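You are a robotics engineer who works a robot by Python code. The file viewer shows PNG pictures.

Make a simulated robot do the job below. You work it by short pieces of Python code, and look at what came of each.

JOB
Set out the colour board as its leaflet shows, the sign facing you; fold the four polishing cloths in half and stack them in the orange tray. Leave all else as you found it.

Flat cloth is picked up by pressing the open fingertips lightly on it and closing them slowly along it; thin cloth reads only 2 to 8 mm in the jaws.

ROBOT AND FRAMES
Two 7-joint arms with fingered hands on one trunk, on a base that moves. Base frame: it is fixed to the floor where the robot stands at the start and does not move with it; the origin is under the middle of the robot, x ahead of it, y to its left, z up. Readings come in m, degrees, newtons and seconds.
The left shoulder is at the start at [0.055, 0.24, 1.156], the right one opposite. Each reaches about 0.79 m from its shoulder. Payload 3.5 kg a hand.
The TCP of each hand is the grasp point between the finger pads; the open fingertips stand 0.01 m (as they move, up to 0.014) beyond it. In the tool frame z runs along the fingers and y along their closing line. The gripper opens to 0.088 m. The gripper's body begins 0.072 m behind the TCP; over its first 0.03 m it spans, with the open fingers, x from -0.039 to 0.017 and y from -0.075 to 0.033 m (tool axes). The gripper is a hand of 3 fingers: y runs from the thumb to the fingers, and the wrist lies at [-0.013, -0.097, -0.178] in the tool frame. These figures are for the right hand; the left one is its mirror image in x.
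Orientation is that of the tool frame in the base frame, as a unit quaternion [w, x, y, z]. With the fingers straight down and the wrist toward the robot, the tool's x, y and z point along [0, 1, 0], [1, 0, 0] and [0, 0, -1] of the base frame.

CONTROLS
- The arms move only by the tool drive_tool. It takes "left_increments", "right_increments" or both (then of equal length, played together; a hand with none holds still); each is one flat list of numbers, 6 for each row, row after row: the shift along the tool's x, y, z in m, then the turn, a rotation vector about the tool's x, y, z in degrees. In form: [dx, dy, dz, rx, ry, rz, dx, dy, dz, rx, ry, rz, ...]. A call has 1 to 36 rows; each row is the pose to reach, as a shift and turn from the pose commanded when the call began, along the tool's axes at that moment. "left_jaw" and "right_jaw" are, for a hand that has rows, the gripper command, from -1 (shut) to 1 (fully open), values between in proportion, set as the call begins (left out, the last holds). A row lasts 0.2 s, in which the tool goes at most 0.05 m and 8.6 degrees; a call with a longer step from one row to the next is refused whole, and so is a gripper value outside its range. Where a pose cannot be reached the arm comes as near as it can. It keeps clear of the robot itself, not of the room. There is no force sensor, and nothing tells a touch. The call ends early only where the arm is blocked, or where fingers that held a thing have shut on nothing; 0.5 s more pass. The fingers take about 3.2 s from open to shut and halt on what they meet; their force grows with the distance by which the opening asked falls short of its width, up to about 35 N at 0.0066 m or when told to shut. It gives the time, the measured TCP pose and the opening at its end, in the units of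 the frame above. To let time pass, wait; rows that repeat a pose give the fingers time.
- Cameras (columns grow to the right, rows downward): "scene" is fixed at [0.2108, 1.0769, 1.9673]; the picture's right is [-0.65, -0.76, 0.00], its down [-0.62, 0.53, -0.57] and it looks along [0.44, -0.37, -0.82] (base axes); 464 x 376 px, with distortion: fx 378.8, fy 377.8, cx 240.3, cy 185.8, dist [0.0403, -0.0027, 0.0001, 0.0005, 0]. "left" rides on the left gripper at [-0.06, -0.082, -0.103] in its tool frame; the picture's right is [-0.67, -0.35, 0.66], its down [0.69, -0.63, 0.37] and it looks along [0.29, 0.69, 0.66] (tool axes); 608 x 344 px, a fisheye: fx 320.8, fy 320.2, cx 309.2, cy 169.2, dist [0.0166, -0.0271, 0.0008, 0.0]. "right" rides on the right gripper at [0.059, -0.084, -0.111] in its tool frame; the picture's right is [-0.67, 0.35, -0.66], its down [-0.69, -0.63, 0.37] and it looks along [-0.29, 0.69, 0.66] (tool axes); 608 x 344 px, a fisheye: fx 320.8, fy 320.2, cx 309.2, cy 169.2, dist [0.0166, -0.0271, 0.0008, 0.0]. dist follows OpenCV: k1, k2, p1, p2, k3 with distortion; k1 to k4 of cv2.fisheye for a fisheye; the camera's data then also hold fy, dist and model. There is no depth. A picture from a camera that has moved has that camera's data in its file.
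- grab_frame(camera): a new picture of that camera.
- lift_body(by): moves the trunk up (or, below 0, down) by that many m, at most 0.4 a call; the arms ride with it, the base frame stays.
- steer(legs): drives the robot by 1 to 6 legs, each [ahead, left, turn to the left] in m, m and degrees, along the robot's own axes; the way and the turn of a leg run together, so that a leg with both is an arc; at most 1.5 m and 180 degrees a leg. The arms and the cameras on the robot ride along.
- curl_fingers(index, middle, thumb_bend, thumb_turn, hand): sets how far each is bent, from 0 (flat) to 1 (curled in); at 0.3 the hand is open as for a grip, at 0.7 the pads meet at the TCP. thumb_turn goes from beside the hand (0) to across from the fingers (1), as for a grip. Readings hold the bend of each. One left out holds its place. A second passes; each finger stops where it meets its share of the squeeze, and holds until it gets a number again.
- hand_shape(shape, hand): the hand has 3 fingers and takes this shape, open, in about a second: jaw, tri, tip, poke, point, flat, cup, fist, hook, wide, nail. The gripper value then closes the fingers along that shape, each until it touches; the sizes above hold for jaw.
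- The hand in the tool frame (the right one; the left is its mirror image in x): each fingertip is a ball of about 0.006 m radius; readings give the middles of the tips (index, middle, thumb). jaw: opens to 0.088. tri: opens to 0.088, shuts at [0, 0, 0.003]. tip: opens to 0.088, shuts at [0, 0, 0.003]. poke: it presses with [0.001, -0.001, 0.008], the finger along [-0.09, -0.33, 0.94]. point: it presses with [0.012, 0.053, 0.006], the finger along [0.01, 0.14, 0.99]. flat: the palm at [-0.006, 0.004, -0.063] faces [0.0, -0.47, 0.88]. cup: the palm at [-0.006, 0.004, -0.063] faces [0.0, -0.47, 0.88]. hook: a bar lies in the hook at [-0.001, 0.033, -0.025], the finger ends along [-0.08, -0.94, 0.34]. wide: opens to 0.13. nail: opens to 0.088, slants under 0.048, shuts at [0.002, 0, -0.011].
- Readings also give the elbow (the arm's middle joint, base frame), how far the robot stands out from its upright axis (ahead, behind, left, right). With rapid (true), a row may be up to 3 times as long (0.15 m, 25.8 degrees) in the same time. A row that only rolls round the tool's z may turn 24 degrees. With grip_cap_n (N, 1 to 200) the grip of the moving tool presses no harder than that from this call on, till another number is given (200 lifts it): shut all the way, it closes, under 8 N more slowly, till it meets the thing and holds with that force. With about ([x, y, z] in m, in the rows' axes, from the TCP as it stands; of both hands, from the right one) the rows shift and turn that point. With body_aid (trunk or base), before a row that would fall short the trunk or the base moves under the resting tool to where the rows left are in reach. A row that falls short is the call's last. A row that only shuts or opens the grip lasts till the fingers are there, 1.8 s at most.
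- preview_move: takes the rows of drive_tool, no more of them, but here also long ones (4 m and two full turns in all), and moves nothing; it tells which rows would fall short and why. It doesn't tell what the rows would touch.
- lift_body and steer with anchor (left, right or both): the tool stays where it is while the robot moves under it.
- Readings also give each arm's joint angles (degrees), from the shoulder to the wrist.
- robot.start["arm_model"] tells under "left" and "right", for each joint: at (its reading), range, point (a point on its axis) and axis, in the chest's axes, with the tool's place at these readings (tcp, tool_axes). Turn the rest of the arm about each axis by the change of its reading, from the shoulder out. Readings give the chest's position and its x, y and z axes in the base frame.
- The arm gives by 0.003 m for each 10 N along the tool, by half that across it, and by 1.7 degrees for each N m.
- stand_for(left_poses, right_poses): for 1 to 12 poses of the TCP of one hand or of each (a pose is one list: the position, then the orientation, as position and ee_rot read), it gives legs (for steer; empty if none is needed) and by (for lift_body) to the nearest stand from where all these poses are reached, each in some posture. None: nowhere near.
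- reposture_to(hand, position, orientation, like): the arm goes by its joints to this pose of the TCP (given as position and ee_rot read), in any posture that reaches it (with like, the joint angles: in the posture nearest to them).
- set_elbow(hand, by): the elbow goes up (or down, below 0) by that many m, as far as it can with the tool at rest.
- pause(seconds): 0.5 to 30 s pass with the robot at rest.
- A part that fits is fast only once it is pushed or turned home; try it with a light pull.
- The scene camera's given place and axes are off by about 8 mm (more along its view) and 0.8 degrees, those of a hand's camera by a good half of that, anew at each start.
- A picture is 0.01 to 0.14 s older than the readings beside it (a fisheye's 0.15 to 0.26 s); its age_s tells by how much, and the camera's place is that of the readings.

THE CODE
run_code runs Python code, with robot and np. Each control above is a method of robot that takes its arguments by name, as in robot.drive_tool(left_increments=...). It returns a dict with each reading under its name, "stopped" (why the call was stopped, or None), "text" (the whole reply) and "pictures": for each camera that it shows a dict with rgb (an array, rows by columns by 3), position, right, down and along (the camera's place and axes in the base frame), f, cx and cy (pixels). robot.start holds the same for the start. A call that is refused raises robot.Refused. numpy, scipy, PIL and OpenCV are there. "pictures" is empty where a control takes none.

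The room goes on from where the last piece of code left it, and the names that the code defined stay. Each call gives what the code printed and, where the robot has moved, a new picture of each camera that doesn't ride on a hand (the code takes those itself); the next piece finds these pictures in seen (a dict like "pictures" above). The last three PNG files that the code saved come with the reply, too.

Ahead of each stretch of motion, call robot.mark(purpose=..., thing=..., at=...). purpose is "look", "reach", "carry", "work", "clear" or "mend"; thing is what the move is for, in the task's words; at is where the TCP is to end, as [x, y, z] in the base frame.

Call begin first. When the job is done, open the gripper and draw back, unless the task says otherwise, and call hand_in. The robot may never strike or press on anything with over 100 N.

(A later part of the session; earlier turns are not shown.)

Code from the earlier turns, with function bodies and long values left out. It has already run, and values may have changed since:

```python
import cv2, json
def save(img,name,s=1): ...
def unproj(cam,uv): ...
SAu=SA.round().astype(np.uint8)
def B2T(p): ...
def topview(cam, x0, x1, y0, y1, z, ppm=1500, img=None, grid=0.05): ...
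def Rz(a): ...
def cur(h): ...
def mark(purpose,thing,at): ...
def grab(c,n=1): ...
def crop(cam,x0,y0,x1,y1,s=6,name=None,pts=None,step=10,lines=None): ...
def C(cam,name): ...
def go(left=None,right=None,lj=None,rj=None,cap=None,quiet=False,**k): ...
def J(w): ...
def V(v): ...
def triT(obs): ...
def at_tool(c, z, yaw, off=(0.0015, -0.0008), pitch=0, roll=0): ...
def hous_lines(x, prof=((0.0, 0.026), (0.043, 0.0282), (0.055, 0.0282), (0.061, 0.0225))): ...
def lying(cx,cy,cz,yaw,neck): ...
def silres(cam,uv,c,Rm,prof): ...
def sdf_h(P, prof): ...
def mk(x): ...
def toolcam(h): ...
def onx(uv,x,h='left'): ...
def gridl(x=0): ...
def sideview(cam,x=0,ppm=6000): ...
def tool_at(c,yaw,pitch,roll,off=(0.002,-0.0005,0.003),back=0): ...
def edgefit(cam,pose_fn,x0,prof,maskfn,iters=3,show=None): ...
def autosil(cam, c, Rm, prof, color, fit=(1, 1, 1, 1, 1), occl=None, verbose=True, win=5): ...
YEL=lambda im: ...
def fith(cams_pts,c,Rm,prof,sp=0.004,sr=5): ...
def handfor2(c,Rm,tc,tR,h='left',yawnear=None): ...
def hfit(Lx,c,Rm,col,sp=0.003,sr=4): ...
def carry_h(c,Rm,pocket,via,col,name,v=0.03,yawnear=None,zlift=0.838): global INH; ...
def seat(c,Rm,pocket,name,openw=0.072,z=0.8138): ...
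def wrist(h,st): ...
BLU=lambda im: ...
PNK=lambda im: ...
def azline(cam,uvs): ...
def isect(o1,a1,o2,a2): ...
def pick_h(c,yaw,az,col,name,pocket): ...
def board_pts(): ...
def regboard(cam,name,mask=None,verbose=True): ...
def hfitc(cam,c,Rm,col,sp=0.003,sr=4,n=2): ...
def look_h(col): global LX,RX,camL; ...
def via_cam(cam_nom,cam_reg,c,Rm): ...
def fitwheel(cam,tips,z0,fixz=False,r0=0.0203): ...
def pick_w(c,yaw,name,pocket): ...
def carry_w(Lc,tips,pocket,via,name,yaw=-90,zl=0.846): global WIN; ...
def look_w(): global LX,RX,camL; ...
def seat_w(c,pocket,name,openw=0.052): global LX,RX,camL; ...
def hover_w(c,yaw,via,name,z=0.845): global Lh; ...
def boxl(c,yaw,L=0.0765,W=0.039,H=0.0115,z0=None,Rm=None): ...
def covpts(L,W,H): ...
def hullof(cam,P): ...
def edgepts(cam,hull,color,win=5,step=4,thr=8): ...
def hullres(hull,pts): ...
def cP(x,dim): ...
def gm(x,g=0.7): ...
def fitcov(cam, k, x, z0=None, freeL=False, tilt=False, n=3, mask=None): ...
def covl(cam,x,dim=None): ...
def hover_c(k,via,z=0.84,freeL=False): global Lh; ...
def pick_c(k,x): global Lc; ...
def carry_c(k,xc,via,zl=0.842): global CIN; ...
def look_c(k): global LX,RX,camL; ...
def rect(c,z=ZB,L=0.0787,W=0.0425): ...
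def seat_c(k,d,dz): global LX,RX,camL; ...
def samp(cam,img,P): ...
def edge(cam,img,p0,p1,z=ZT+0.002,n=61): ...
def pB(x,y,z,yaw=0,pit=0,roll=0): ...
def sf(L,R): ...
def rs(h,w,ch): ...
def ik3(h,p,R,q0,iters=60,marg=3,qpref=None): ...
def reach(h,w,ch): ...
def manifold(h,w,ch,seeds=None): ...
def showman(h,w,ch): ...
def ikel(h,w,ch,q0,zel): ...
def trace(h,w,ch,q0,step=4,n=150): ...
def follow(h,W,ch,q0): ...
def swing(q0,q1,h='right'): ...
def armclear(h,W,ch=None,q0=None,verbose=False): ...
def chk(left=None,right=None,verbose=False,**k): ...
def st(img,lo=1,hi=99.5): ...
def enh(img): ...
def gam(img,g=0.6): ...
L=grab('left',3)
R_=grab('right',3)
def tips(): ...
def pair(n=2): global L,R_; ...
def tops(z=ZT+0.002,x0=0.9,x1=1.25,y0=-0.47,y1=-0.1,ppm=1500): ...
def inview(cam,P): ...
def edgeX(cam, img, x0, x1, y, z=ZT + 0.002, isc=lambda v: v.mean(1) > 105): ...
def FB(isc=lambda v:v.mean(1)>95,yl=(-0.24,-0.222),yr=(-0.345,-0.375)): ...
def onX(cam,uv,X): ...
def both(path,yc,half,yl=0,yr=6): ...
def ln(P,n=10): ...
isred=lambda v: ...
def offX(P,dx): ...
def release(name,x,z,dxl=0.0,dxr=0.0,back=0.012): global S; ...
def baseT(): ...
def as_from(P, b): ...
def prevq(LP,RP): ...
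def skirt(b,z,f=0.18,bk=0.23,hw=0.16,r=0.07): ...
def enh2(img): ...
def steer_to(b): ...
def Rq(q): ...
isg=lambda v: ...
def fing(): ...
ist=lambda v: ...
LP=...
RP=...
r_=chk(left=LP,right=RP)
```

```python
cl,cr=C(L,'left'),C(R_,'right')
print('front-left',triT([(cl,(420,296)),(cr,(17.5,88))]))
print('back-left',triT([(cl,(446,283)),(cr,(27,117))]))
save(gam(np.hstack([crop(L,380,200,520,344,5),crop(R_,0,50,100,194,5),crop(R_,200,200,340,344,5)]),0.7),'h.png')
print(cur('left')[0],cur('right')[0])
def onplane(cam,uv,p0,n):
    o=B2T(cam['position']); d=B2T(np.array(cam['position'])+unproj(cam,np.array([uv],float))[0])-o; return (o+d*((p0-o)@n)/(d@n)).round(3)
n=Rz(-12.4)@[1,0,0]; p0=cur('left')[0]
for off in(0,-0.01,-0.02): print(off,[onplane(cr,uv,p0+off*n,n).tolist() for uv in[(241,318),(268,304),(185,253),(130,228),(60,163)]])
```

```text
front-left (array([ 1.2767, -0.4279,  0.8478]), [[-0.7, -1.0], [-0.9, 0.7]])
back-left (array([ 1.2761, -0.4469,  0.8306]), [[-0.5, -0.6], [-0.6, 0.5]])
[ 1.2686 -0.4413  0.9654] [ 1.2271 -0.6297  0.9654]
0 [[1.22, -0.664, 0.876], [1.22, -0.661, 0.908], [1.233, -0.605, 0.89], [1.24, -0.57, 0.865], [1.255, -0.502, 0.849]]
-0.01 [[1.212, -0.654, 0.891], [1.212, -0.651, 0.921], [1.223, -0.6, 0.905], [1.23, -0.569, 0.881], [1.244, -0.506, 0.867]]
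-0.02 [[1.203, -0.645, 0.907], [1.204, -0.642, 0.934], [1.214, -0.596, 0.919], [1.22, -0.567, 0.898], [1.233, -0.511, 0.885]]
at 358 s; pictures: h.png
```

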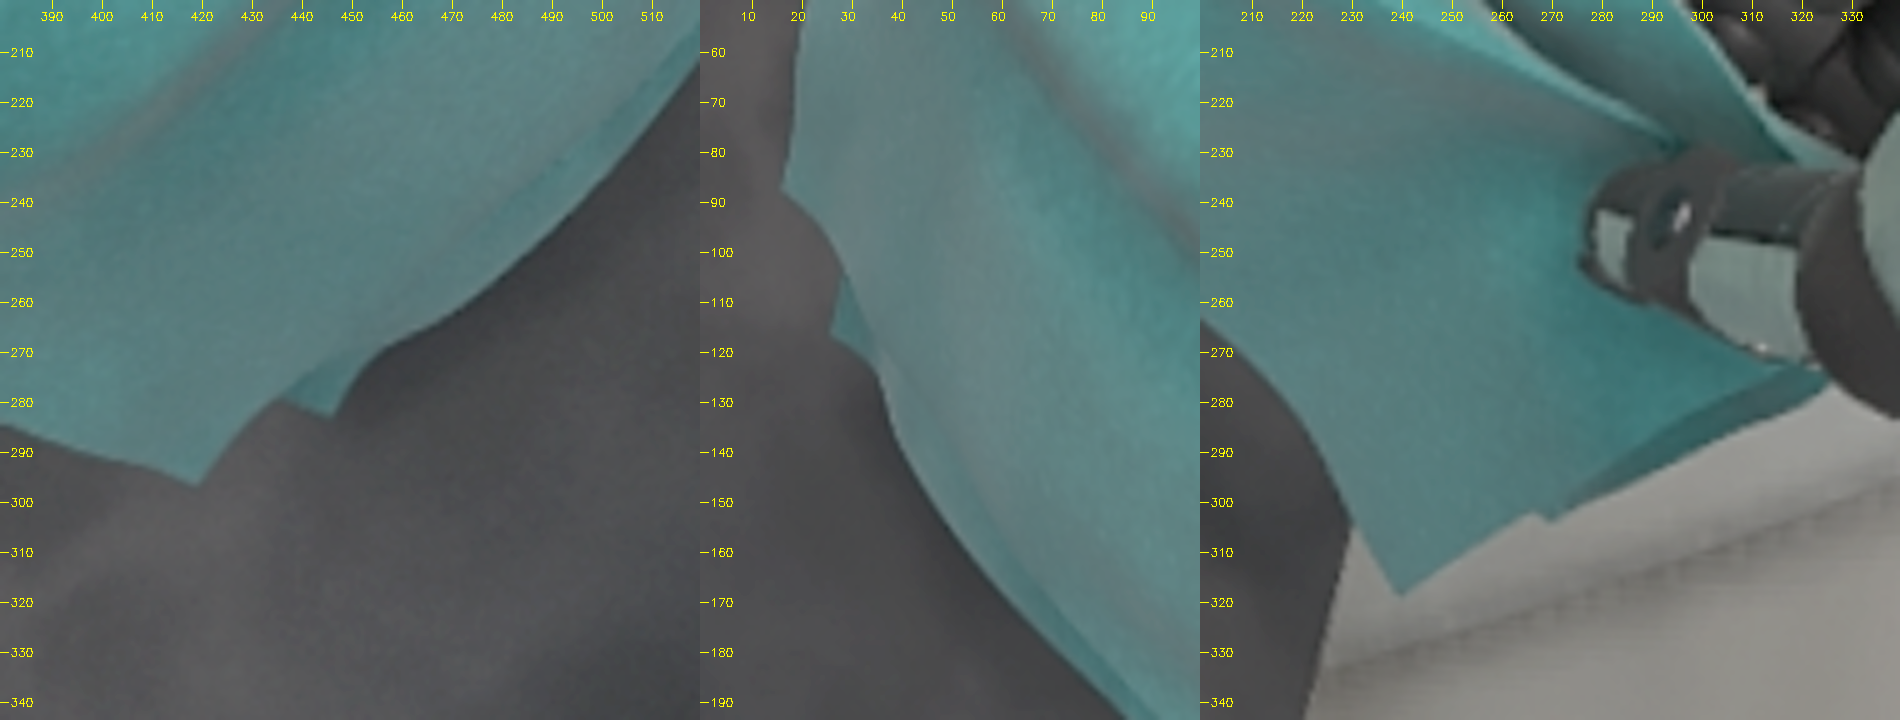

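```python
mark('carry','teal polishing cloth',(1.318,0.14,0.853))
steer_to((0.70,-0.18,0.0))
yl,yr=0.141,-0.048
LP=[(1.345,yl-0.33,0.993,-1,30,0),(1.385,yl-0.10,0.995,-2,38,0),(1.41,yl,0.99,-2,39,0),(1.441,yl,0.958,-2,39,0,V(0.02)),(1.439,yl,0.939,-2,38,0,V(0.012)),(1.408,yl,0.934,-2,33,0,V(0.014))]
RP=[(1.345,yr-0.332,0.975,8,28,0),(1.385,yr-0.10,0.968,8,35,0),(1.41,yr,0.955,8,36,0),(1.441,yr,0.918,8,36,0,V(0.02)),(1.439,yr,0.899,8,35,0,V(0.012)),(1.417,yr,0.895,8,31,0,V(0.014))]
L4=[(1.37,yl,0.919,-2,25,0,V(0.014)),(1.342,yl,0.896,-2,17,0,V(0.014)),(1.324,yl,0.87,-2,9,0,V(0.014)),(1.318,yl,0.853,-2,4,0,V(0.01))]
R4=[(1.392,yr,0.886,8,24,0,V(0.014)),(1.372,yr,0.873,8,17,0,V(0.014)),(1.358,yr,0.86,8,10,0,V(0.014)),(1.353,yr,0.852,8,6,0,V(0.01))]
r_=chk(left=LP+L4,right=RP+R4,v=0.035)
if 'every row' in r_['text']:
    go(left=LP,right=RP,v=0.035,hold=1); tips()
    a=pair(3); save(gam(a,0.7),'a.png'); S=grab('scene',8); tops(z=0.82,x0=1.28,x1=1.52,y0=-0.14,y1=0.24)
```

```text
None
t 360.1 base T [ 0.6985 -0.1864] 0.2 chest [ 0.7515 -0.1824  1.0557] pitch 15.2 [-0.14, 0.314] [0.67, 0.26, 0.3, 0.54]
left [ 1.325  -0.2482  0.9654] ypr [ 2.7 13.9  0.4] w 0.0062 elbow [1.0753 0.0103 1.208 ] [133.3, 26.1, -105.2, 83.2, 90.6, -76.8, 119.8]
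right [ 1.3381 -0.4403  0.9652] ypr [ 8.5 14.2  0. ] w 0.0019 elbow [ 1.0035 -0.637   0.987 ] [62.7, 62.5, -21.1, 105.4, 77.7, -90.2, 60.9]
left {'sign': (0.047, 'cam', 28), 'hous': (0.064, 'cam', 28), 'shelf': (0.033, 'flange', 4), 'table': (0.102, 'knuckle', 28)} maxerr 0.0002 elbow zmin 1.145
right {'sign': (0.042, 'cam', 28), 'hous': (0.071, 'fore', 16), 'shelf': (0.055, 'fore', 10), 'table': (0.082, 'upper', 5)} maxerr 0.0001 elbow zmin 0.94
29 rows: every row is in reach
left 
left at [1.4083 0.1416 0.9327] [-1.7 33.  -0.4] err mm [ 0.3  0.6 -1.3] w 0.0062 q [ 118.   78. -120.   97.   17.  -33.  122.] elb [0.99 0.27 1.16] t 365.3
right at [ 1.4171 -0.0471  0.8947] [ 8.4 30.9 -0.4] err mm [ 0.1  0.9 -0.3] w 0.0019 q [ 89.   4. -50.  56.  20. -72.  85.] elb [ 1.08 -0.32  0.97] t 365.3
  tips [[-0.0023, 0.0025, 0.0032], [0.0087, 0.013, 0.0021], [0.0049, -0.0076, 0.0013]] [[0.0044, 0.0097, 0.0025], [-0.0094, 0.0062, 0.0041], [0.0013, -0.006, 0.0027]]
at 366 s; pictures: scene, a.png, t.png
```

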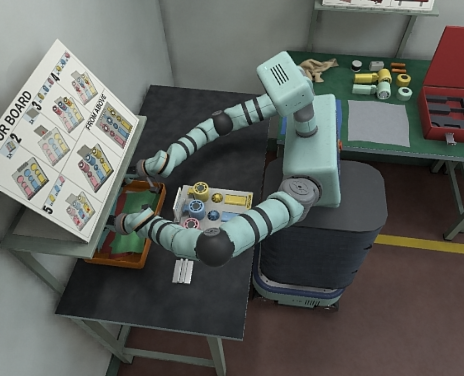

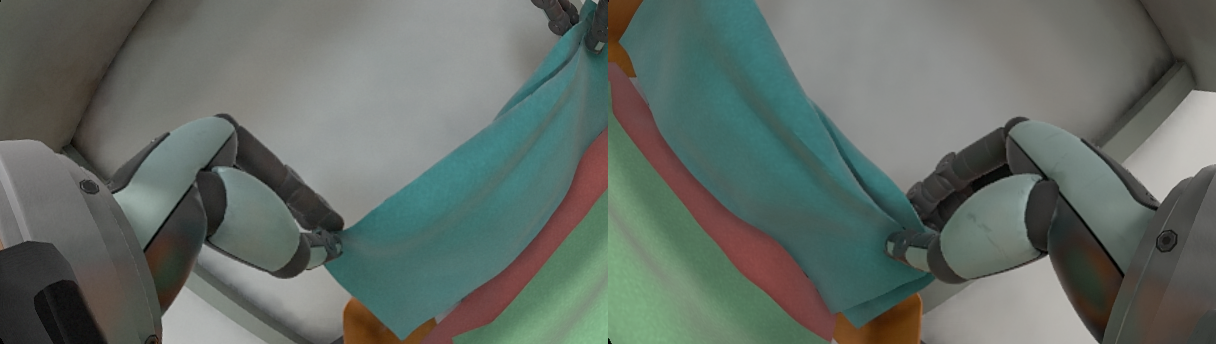

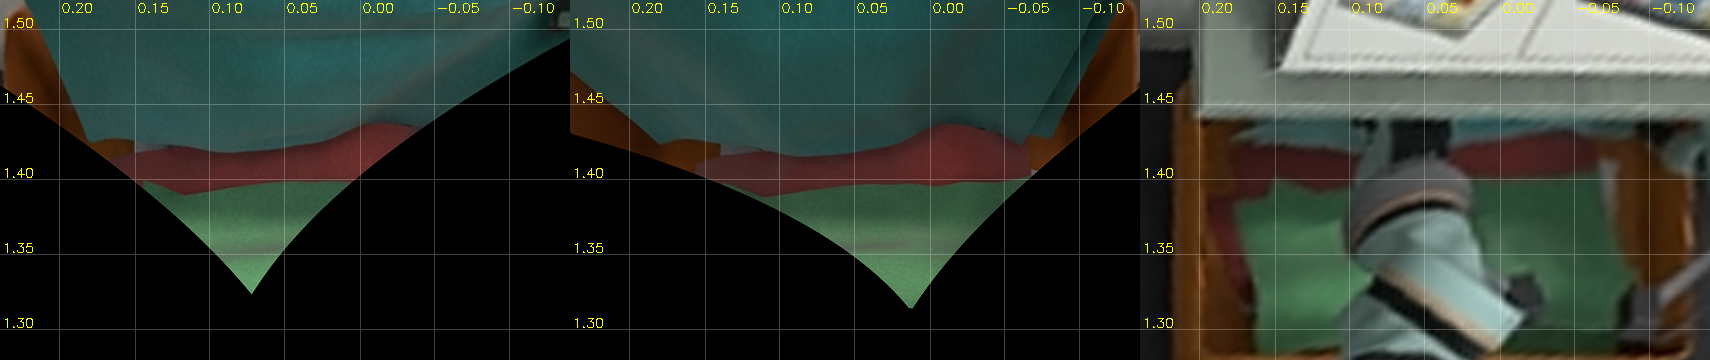

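```python
L4=[(1.368,yl,0.919,-2,25,0,V(0.014)),(1.338,yl,0.895,-2,16,0,V(0.014)),(1.32,yl,0.868,-2,8,0,V(0.014)),(1.314,yl,0.851,-2,3,0,V(0.01))]
R4=[(1.39,yr,0.887,8,24,0,V(0.014)),(1.368,yr,0.874,8,17,0,V(0.014)),(1.353,yr,0.86,8,10,0,V(0.014)),(1.347,yr,0.851,8,6,0,V(0.01))]
r_=chk(left=L4,right=R4)
if 'every row' in r_['text']:
    go(left=L4,right=R4,hold=1); tips()
    a=pair(3); S=grab('scene',4); save(gam(a,0.7),'a.png'); tops(z=0.826,x0=1.24,x1=1.52,y0=-0.14,y1=0.24)
```

```text
left {'sign': (0.046, 'cam', 10), 'hous': (0.063, 'cam', 10), 'shelf': (0.067, 'fore', 0), 'table': (0.099, 'knuckle', 10)} maxerr 0.0002 elbow zmin 1.166
right {'sign': (0.037, 'cam', 10), 'hous': (0.07, 'cam', 10), 'shelf': (0.075, 'fore', 9), 'table': (0.099, 'upper', 7)} maxerr 0.0002 elbow zmin 0.957
11 rows: every row is in reach
left 
left at [1.3145 0.1411 0.8511] [-2.2  3.2 -0.3] err mm [0.5 0.1 0.1] w 0.0062 q [ 120.   80. -124.  103.   73.  -36.   75.] elb [0.98 0.28 1.17] t 368.1
right at [ 1.3464 -0.0472  0.8499] [ 8.   6.1 -0.2] err mm [-0.6  0.8 -1.1] w 0.0019 q [ 86.  -0. -40.  58.  43. -95.  79.] elb [ 1.07 -0.31  0.96] t 368.1
  tips [[-0.0023, 0.0025, 0.0032], [0.0087, 0.013, 0.0021], [0.0049, -0.0076, 0.0013]] [[0.0044, 0.0097, 0.0025], [-0.0094, 0.0062, 0.0041], [0.0013, -0.006, 0.0027]]
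at 368 s; pictures: scene, a.png, t.png
```

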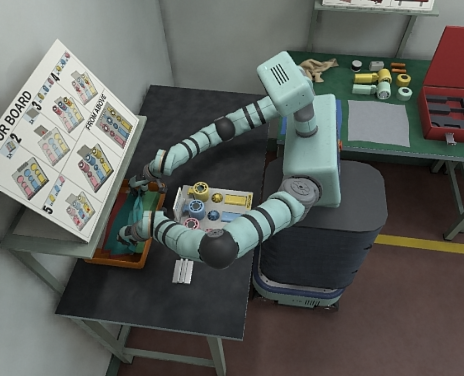

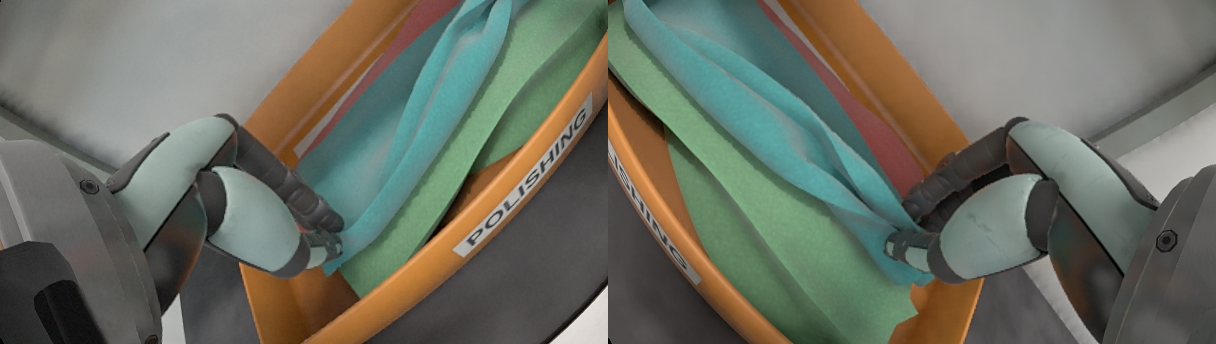

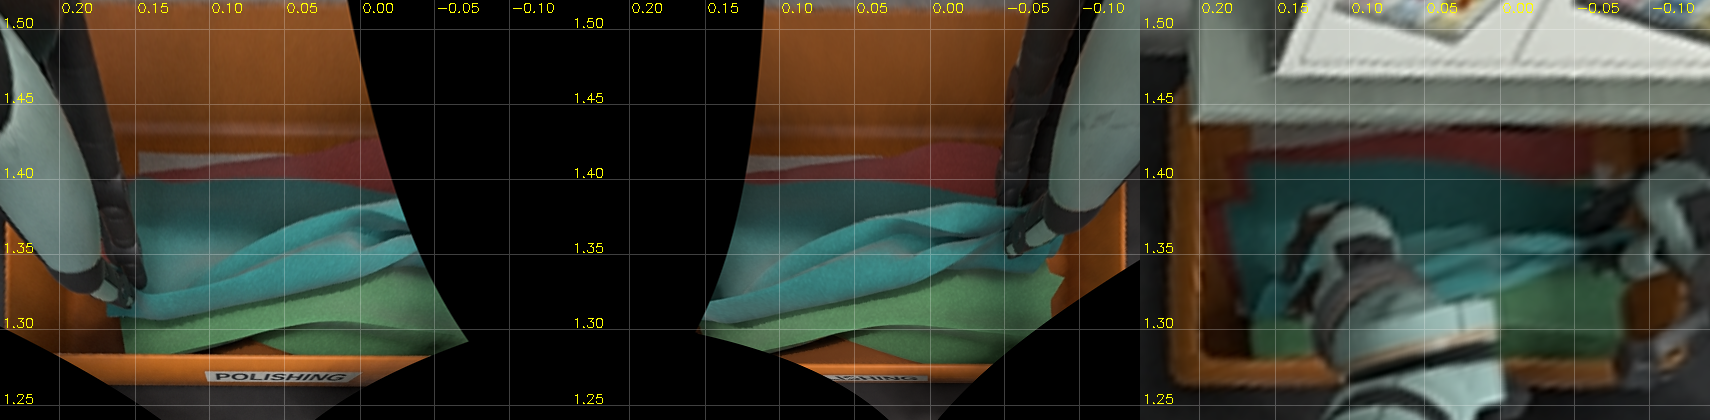

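```python
mark('clear','teal polishing cloth',(1.33,yl,0.90))
go(left=[(1.314,yl,0.852)],right=[(1.322,yr,0.852,8,3,0)],lj=J(0.03),rj=J(0.045),v=0.0032,hold=1,smooth=False); tips(); a=pair(1)
go(left=[(1.316,yl,0.875,-2,5,0,V(0.012)),(1.33,yl,0.905,-2,10,0,V(0.02))],right=[(1.32,yr,0.875,8,5,0,V(0.012)),(1.33,yr,0.905,8,10,0,V(0.02))],hold=1,lj=J(0.04),rj=J(0.052))
b=pair(4); S=grab('scene',4); save(gam(np.vstack([a,b]),0.7),'a.png'); tops(z=0.826,x0=1.24,x1=1.52,y0=-0.14,y1=0.24)
```

```text
left at [1.3146 0.1412 0.8512] [-2.2  3.3 -0.3] err mm [ 0.6  0.2 -0.8] w 0.0313 q [ 120.   80. -124.  103.   73.  -36.   75.] elb [0.98 0.28 1.17] t 370.1
right at [ 1.3219 -0.0479  0.8513] [ 8.   3.1 -0.1] err mm [-0.1  0.1 -0.7] w 0.0437 q [  83.   -1.  -38.   64.   46. -103.   82.] elb [ 1.07 -0.31  0.94] t 370.1
  tips [[-0.0051, 0.0207, 0.0031], [0.0092, 0.0212, 0.003], [0.0, -0.0215, 0.0024]] [[0.0051, 0.0285, 0.003], [-0.0089, 0.0292, 0.0036], [0.001, -0.0284, 0.0032]]
left at [1.3304 0.1413 0.904 ] [-2.2  9.6 -0.3] err mm [ 0.4  0.3 -1. ] w 0.04 q [ 124.   84. -121.  104.   71.  -37.   75.] elb [0.97 0.29 1.18] t 371.7
right at [ 1.3296 -0.0475  0.9042] [ 8.   9.9 -0.3] err mm [-0.4  0.5 -0.8] w 0.0521 q [  86.    1.  -38.   69.   44. -106.   84.] elb [ 1.08 -0.32  0.96] t 371.7
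at 372 s; pictures: scene, a.png, t.png
```

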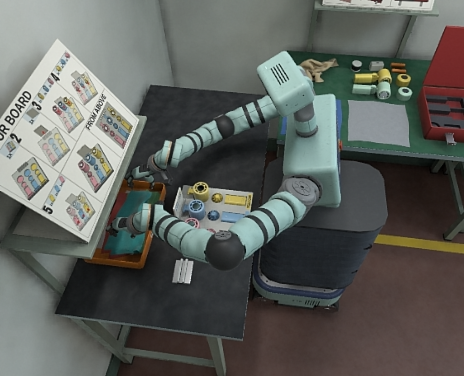

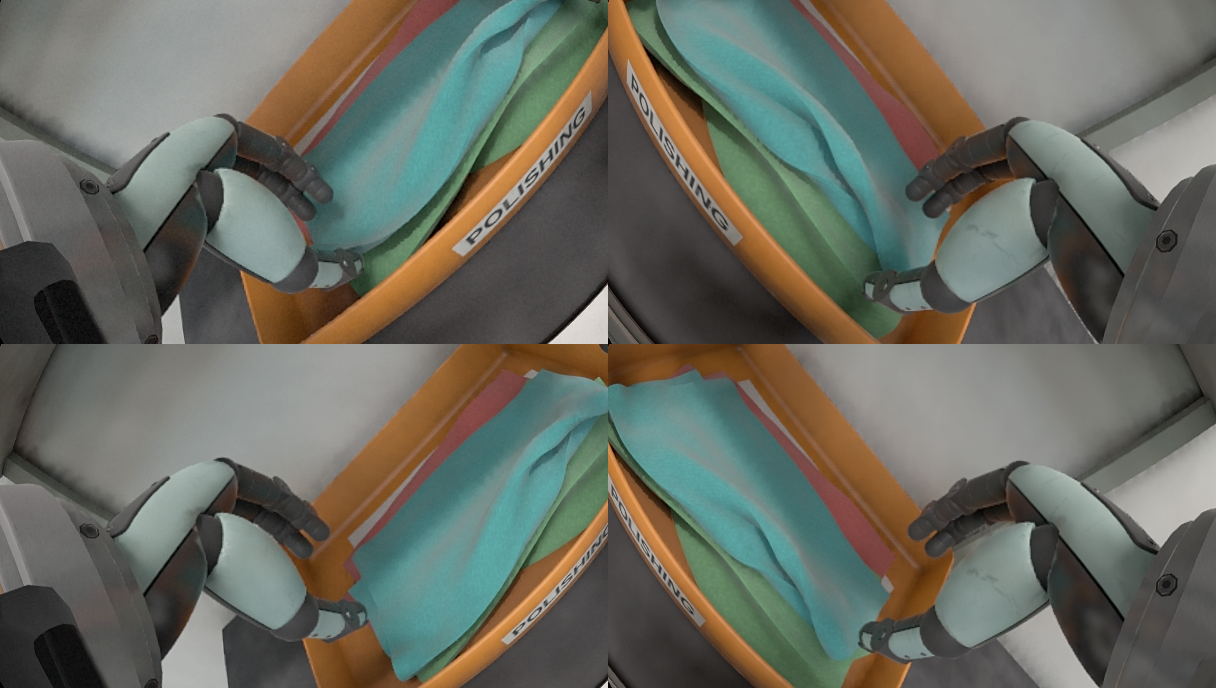

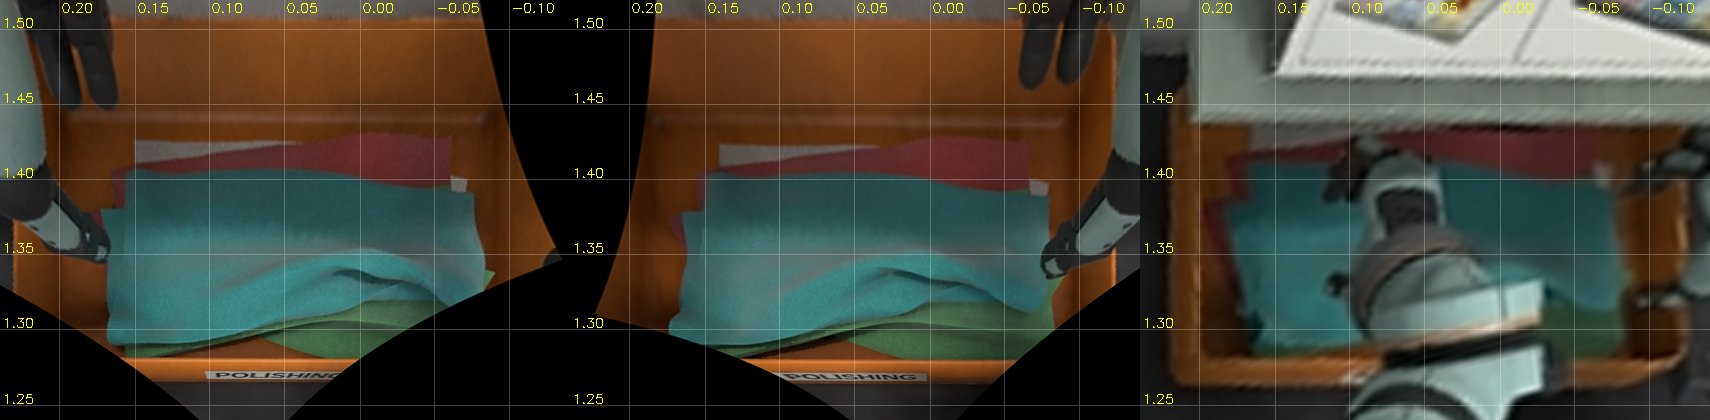

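```python
pair(8); S=grab('scene',8)
save(gam(crop(R_,0,0,310,344,3),0.7),'r.png'); save(gam(crop(L,320,0,608,344,3),0.7),'l.png')
save(gam(np.vstack([topview(C(c_,n_),1.27,1.45,-0.11,0.21,0.832,3500) for c_,n_ in((L,'left'),(R_,'right'))]),0.7),'t.png')
```

```text
at 372 s; pictures: r.png, l.png, t.png
```

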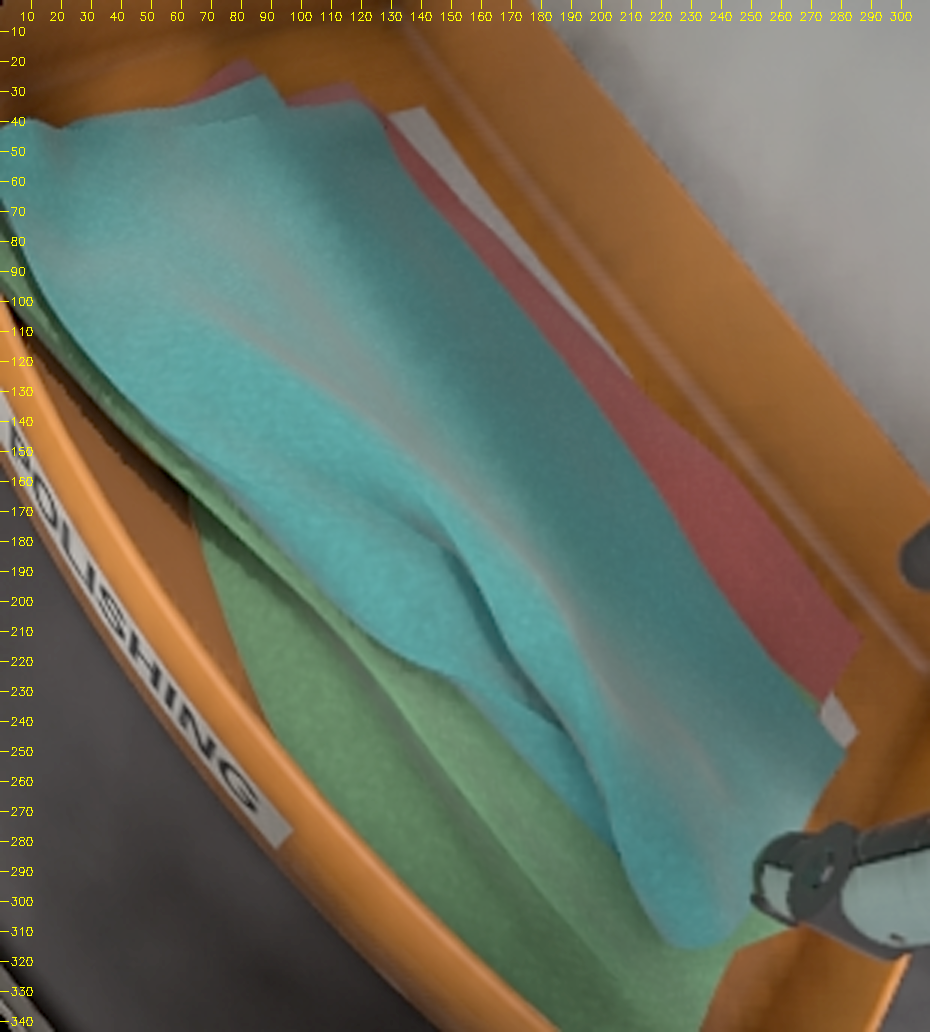

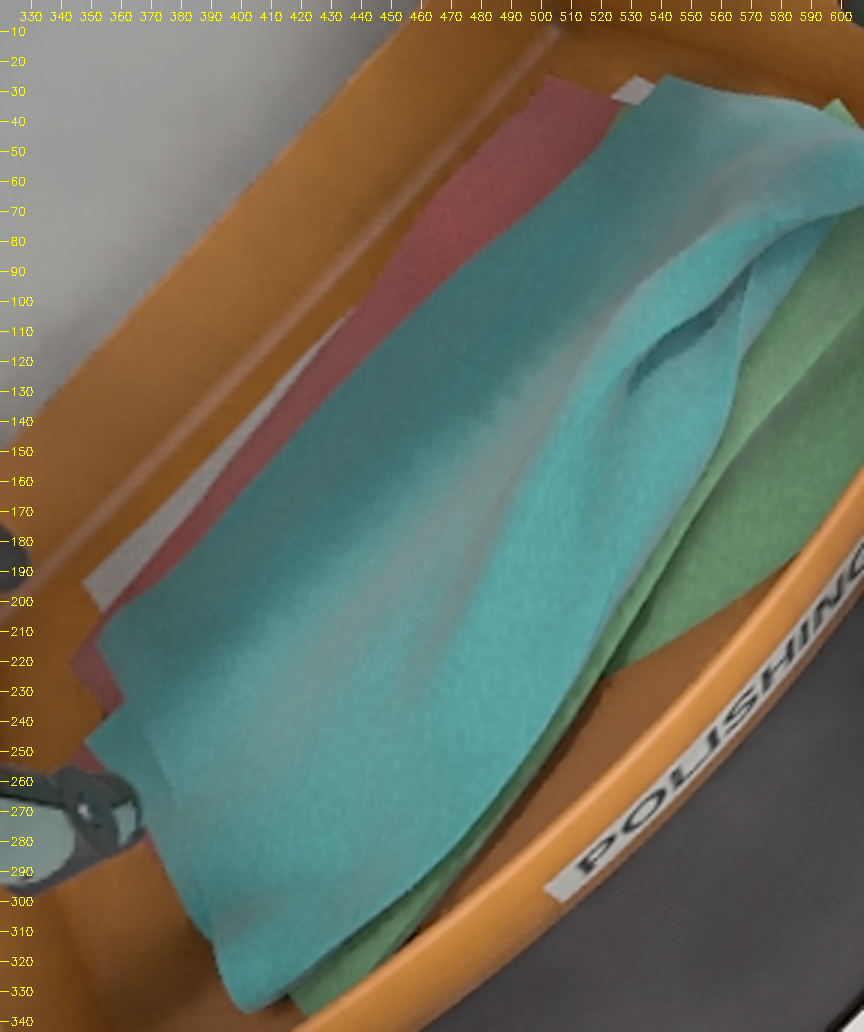

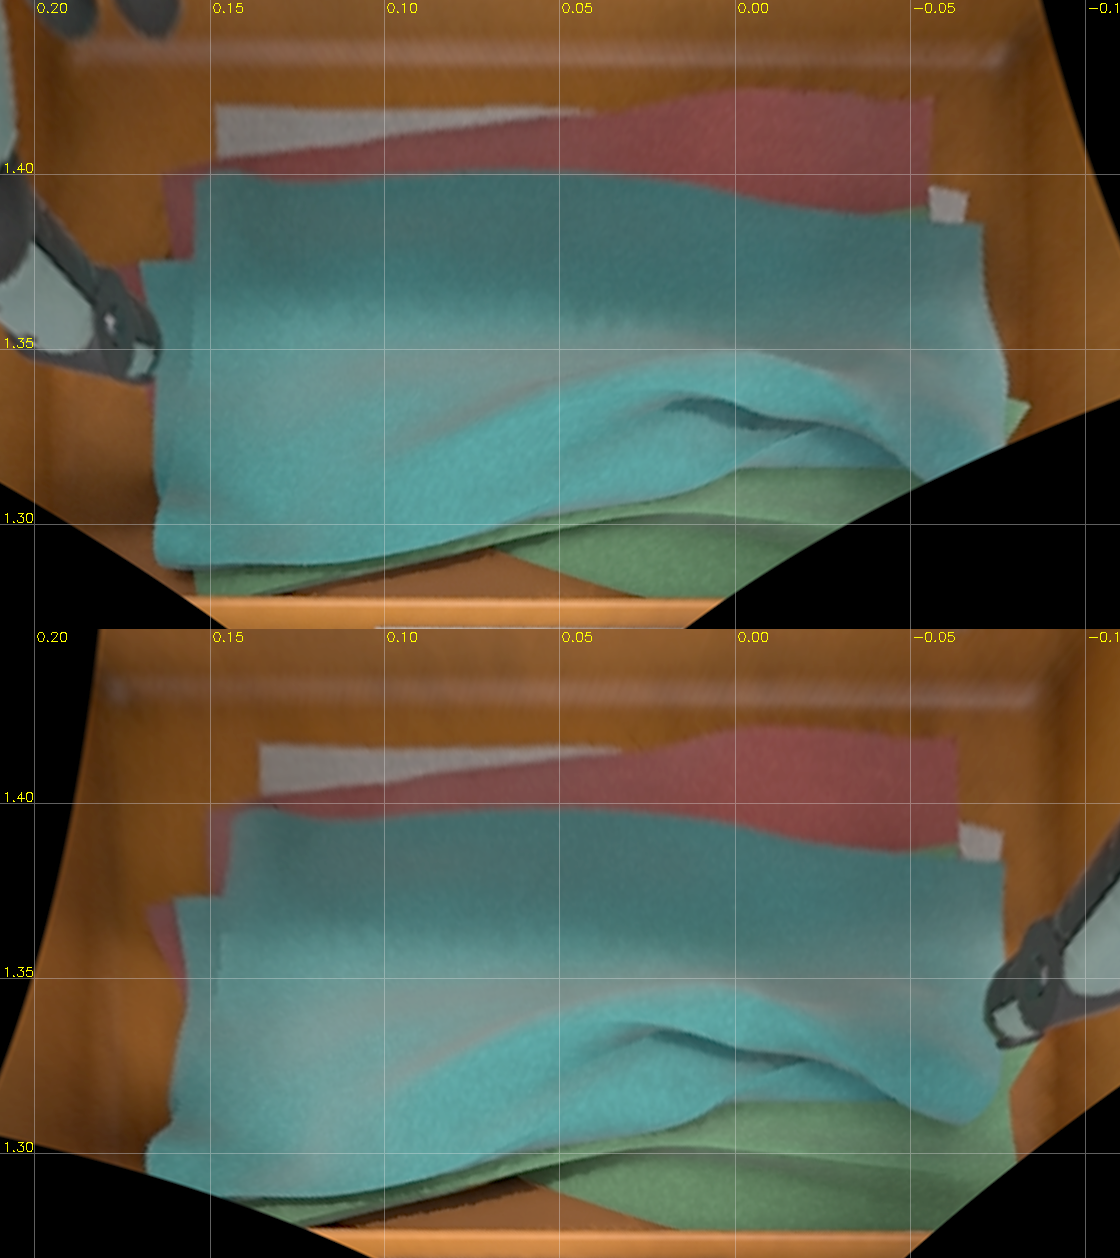

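```python
cl,cr=C(L,'left'),C(R_,'right')
for n_,a_,b_ in[('teal R corner',(542,24),(281,250)),('teal L top',(352,213),(119,33)),('teal L bottom',(348,247),(87,25)),('tuck start',(528,132),(147,181)),('red R',(502,24.5),(286.5,211)),('red L top',(343,220),(116,27.5)),('white L top',(347,194),(140,35.5)),('white R',(532,25),(285.5,244))]:
    print(n_,triT([(cl,a_),(cr,b_)]))
def area(cam,z):
    tv=topview(cam,1.27,1.45,-0.11,0.21,z,2000,grid=0).astype(int); m=(tv[...,2]-tv[...,0]>18)&(tv[...,2]>tv[...,1]-14); m=cv2.morphologyEx(m.astype(np.uint8),cv2.MORPH_OPEN,np.ones((5,5)))
    cnt=max(cv2.findContours(m,cv2.RETR_EXTERNAL,cv2.CHAIN_APPROX_NONE)[0],key=cv2.contourArea); return cv2.contourArea(cnt)/4e6/0.0625,cv2.contourArea(cv2.convexHull(cnt))/4e6/0.0625
for z in(0.82,0.826,0.832): print(z,np.round(area(cr,z),3))
```

```text
teal R corner (array([ 1.3963, -0.0817,  0.8196]), [[0.6, 0.6], [0.7, -0.6]])
teal L top (array([1.4189, 0.1607, 0.8114]), [[0.2, 0.3], [0.3, -0.2]])
teal L bottom (array([1.391 , 0.1788, 0.8122]), [[0.5, 0.6], [0.6, -0.4]])
tuck start (array([1.3291, 0.0238, 0.8392]), [[-0.4, -0.4], [-0.5, 0.4]])
red R (array([ 1.4376, -0.0675,  0.8175]), [[0.8, 0.9], [1.0, -0.8]])
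red L top (array([1.4274, 0.1746, 0.8046]), [[0.3, 0.4], [0.4, -0.3]])
white L top (array([1.4493, 0.1578, 0.8045]), [[0.6, 0.6], [0.7, -0.5]])
white R (array([ 1.4183, -0.0883,  0.8063]), [[0.5, 0.5], [0.5, -0.4]])
0.82 [0.379 0.418]
0.826 [0.354 0.391]
0.832 [0.331 0.365]
at 372 s; pictures: none, as the robot has not moved
```

```python
LP=[(1.26,0.165,0.935,-8,10,0),(1.15,0.18,0.985,-22,5,0),(1.06,0.17,1.0,-32,0,0)]
RP=[(1.29,-0.14,0.935,12,10,0),(1.18,-0.24,0.985,20,5,0),(1.08,-0.27,1.0,28,0,0)]
r_=chk(left=LP,right=RP)
if 'every row' in r_['text']:
    mark('clear','polishing cloths',LP[-1][:3])
    go(left=LP,right=RP,lj=1,rj=1,cap=200,hold=2)
    a=pair(6); S=grab('scene',12); save(cv2.resize(a,None,fx=1.5,fy=1.5,interpolation=cv2.INTER_CUBIC),'a.png'); crop(S,70,160,270,300,7,'s.png')
    save(np.hstack([cv2.resize(SAu,None,fx=2,fy=2),cv2.resize(S['rgb'],None,fx=2,fy=2)]),'t.png')
```

```text
left {'sign': (0.091, 'cam', 0), 'hous': (0.108, 'cam', 0), 'shelf': (0.07, 'fore', 0), 'table': (0.166, 'knuckle', 0)} maxerr 0.0002 elbow zmin 1.082
right {'sign': (0.074, 'cam', 0), 'hous': (0.109, 'cam', 0), 'shelf': (0.059, 'fore', 0), 'table': (0.033, 'upper', 4)} maxerr 0.0066 elbow zmin 0.891
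11 rows: every row is in reach
left 
left at [1.0601 0.1708 0.9991] [-32.    0.1  -0.2] err mm [ 0.1  0.8 -0.9] w 0.0856 q [ 139.  136. -102.  136.  134.  -83.   21.] elb [0.73 0.34 1.09] t 374.3
right at [ 1.0802 -0.2694  0.9996] [28.   0.  -0.1] err mm [ 0.2  0.6 -0.4] w 0.0818 q [  86.   54.  -29.  143.  129. -135.  120.] elb [ 1.07 -0.57  1.05] t 374.3
at 375 s; pictures: scene, a.png, s.png, t.png
```

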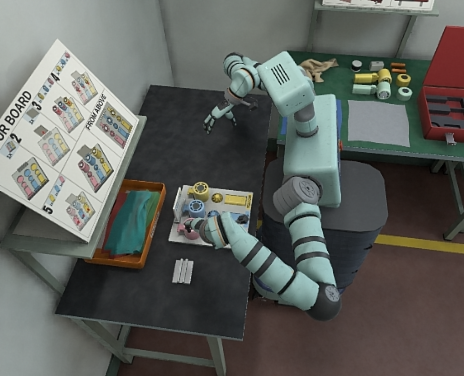

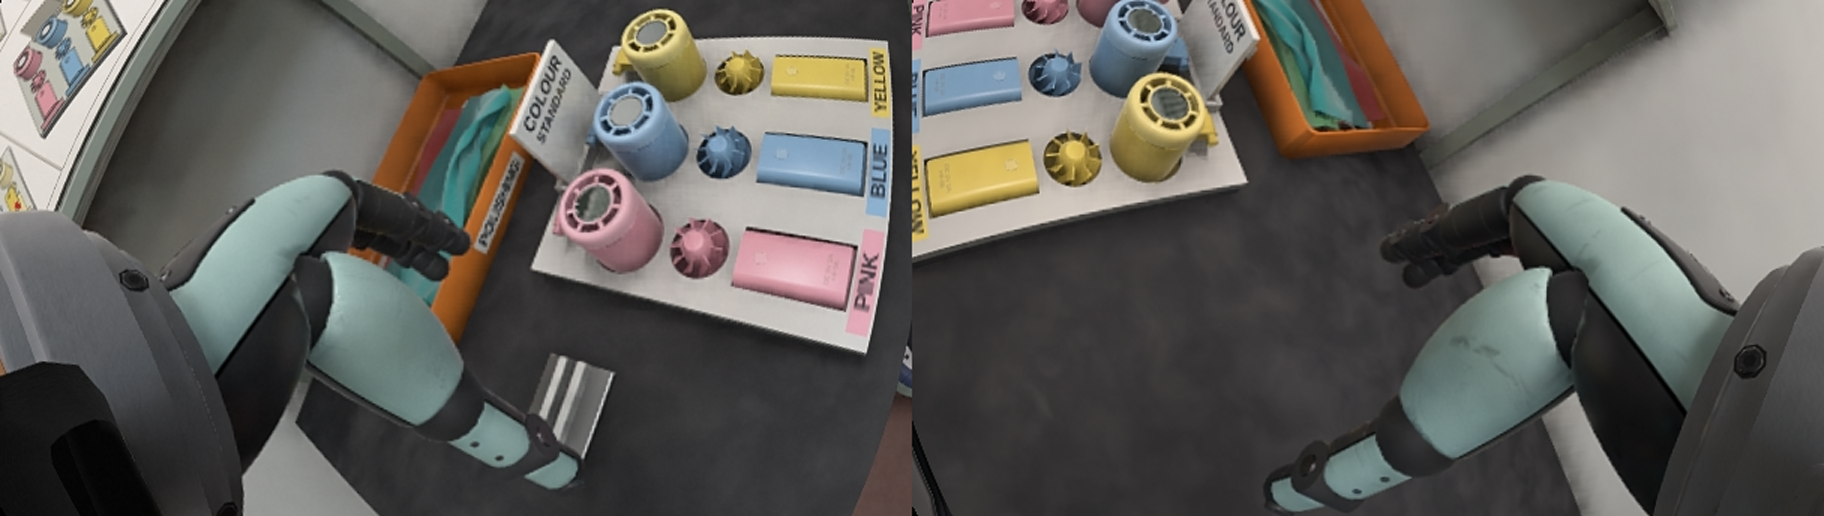

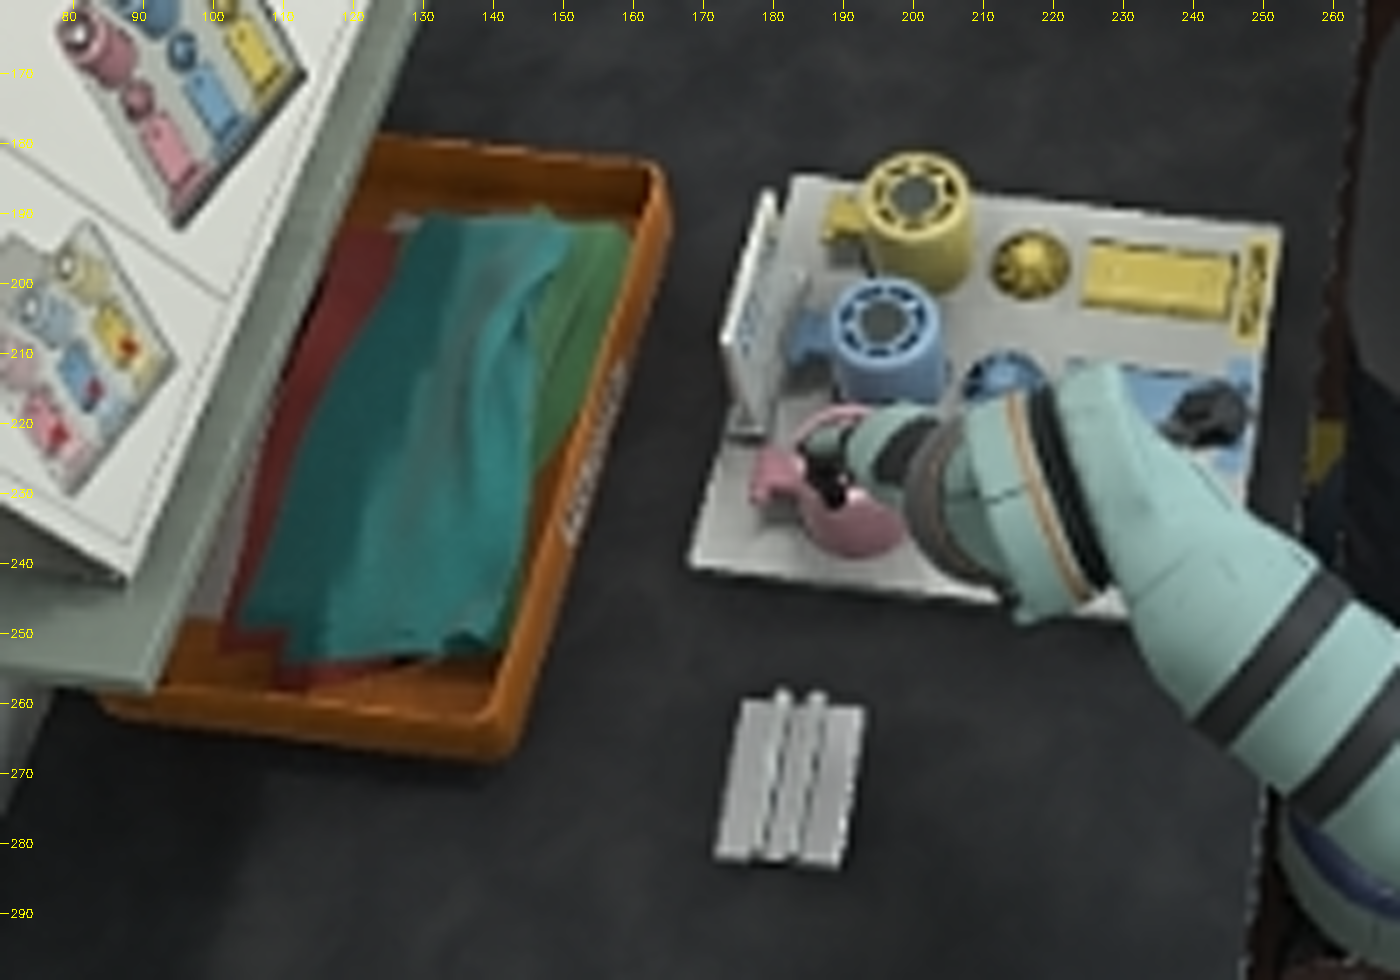

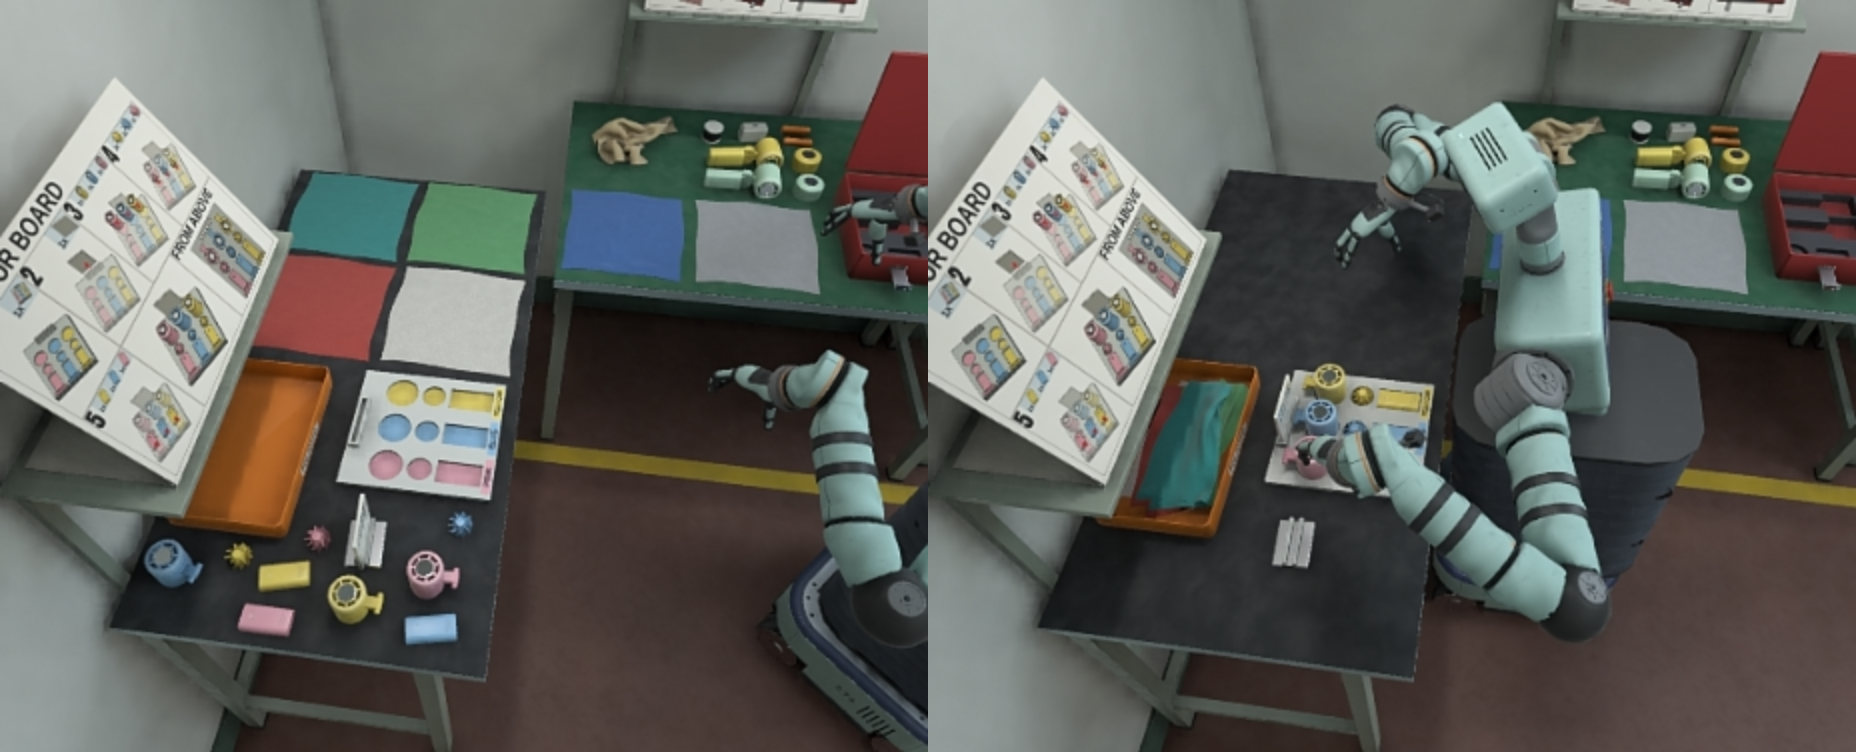

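```python
pair(10)
crop(L,330,0,608,250,5,'l.png'); save(gam(crop(R_,190,0,370,120,7),0.8),'r.png')
```

```text
at 377 s; pictures: l.png, r.png
```

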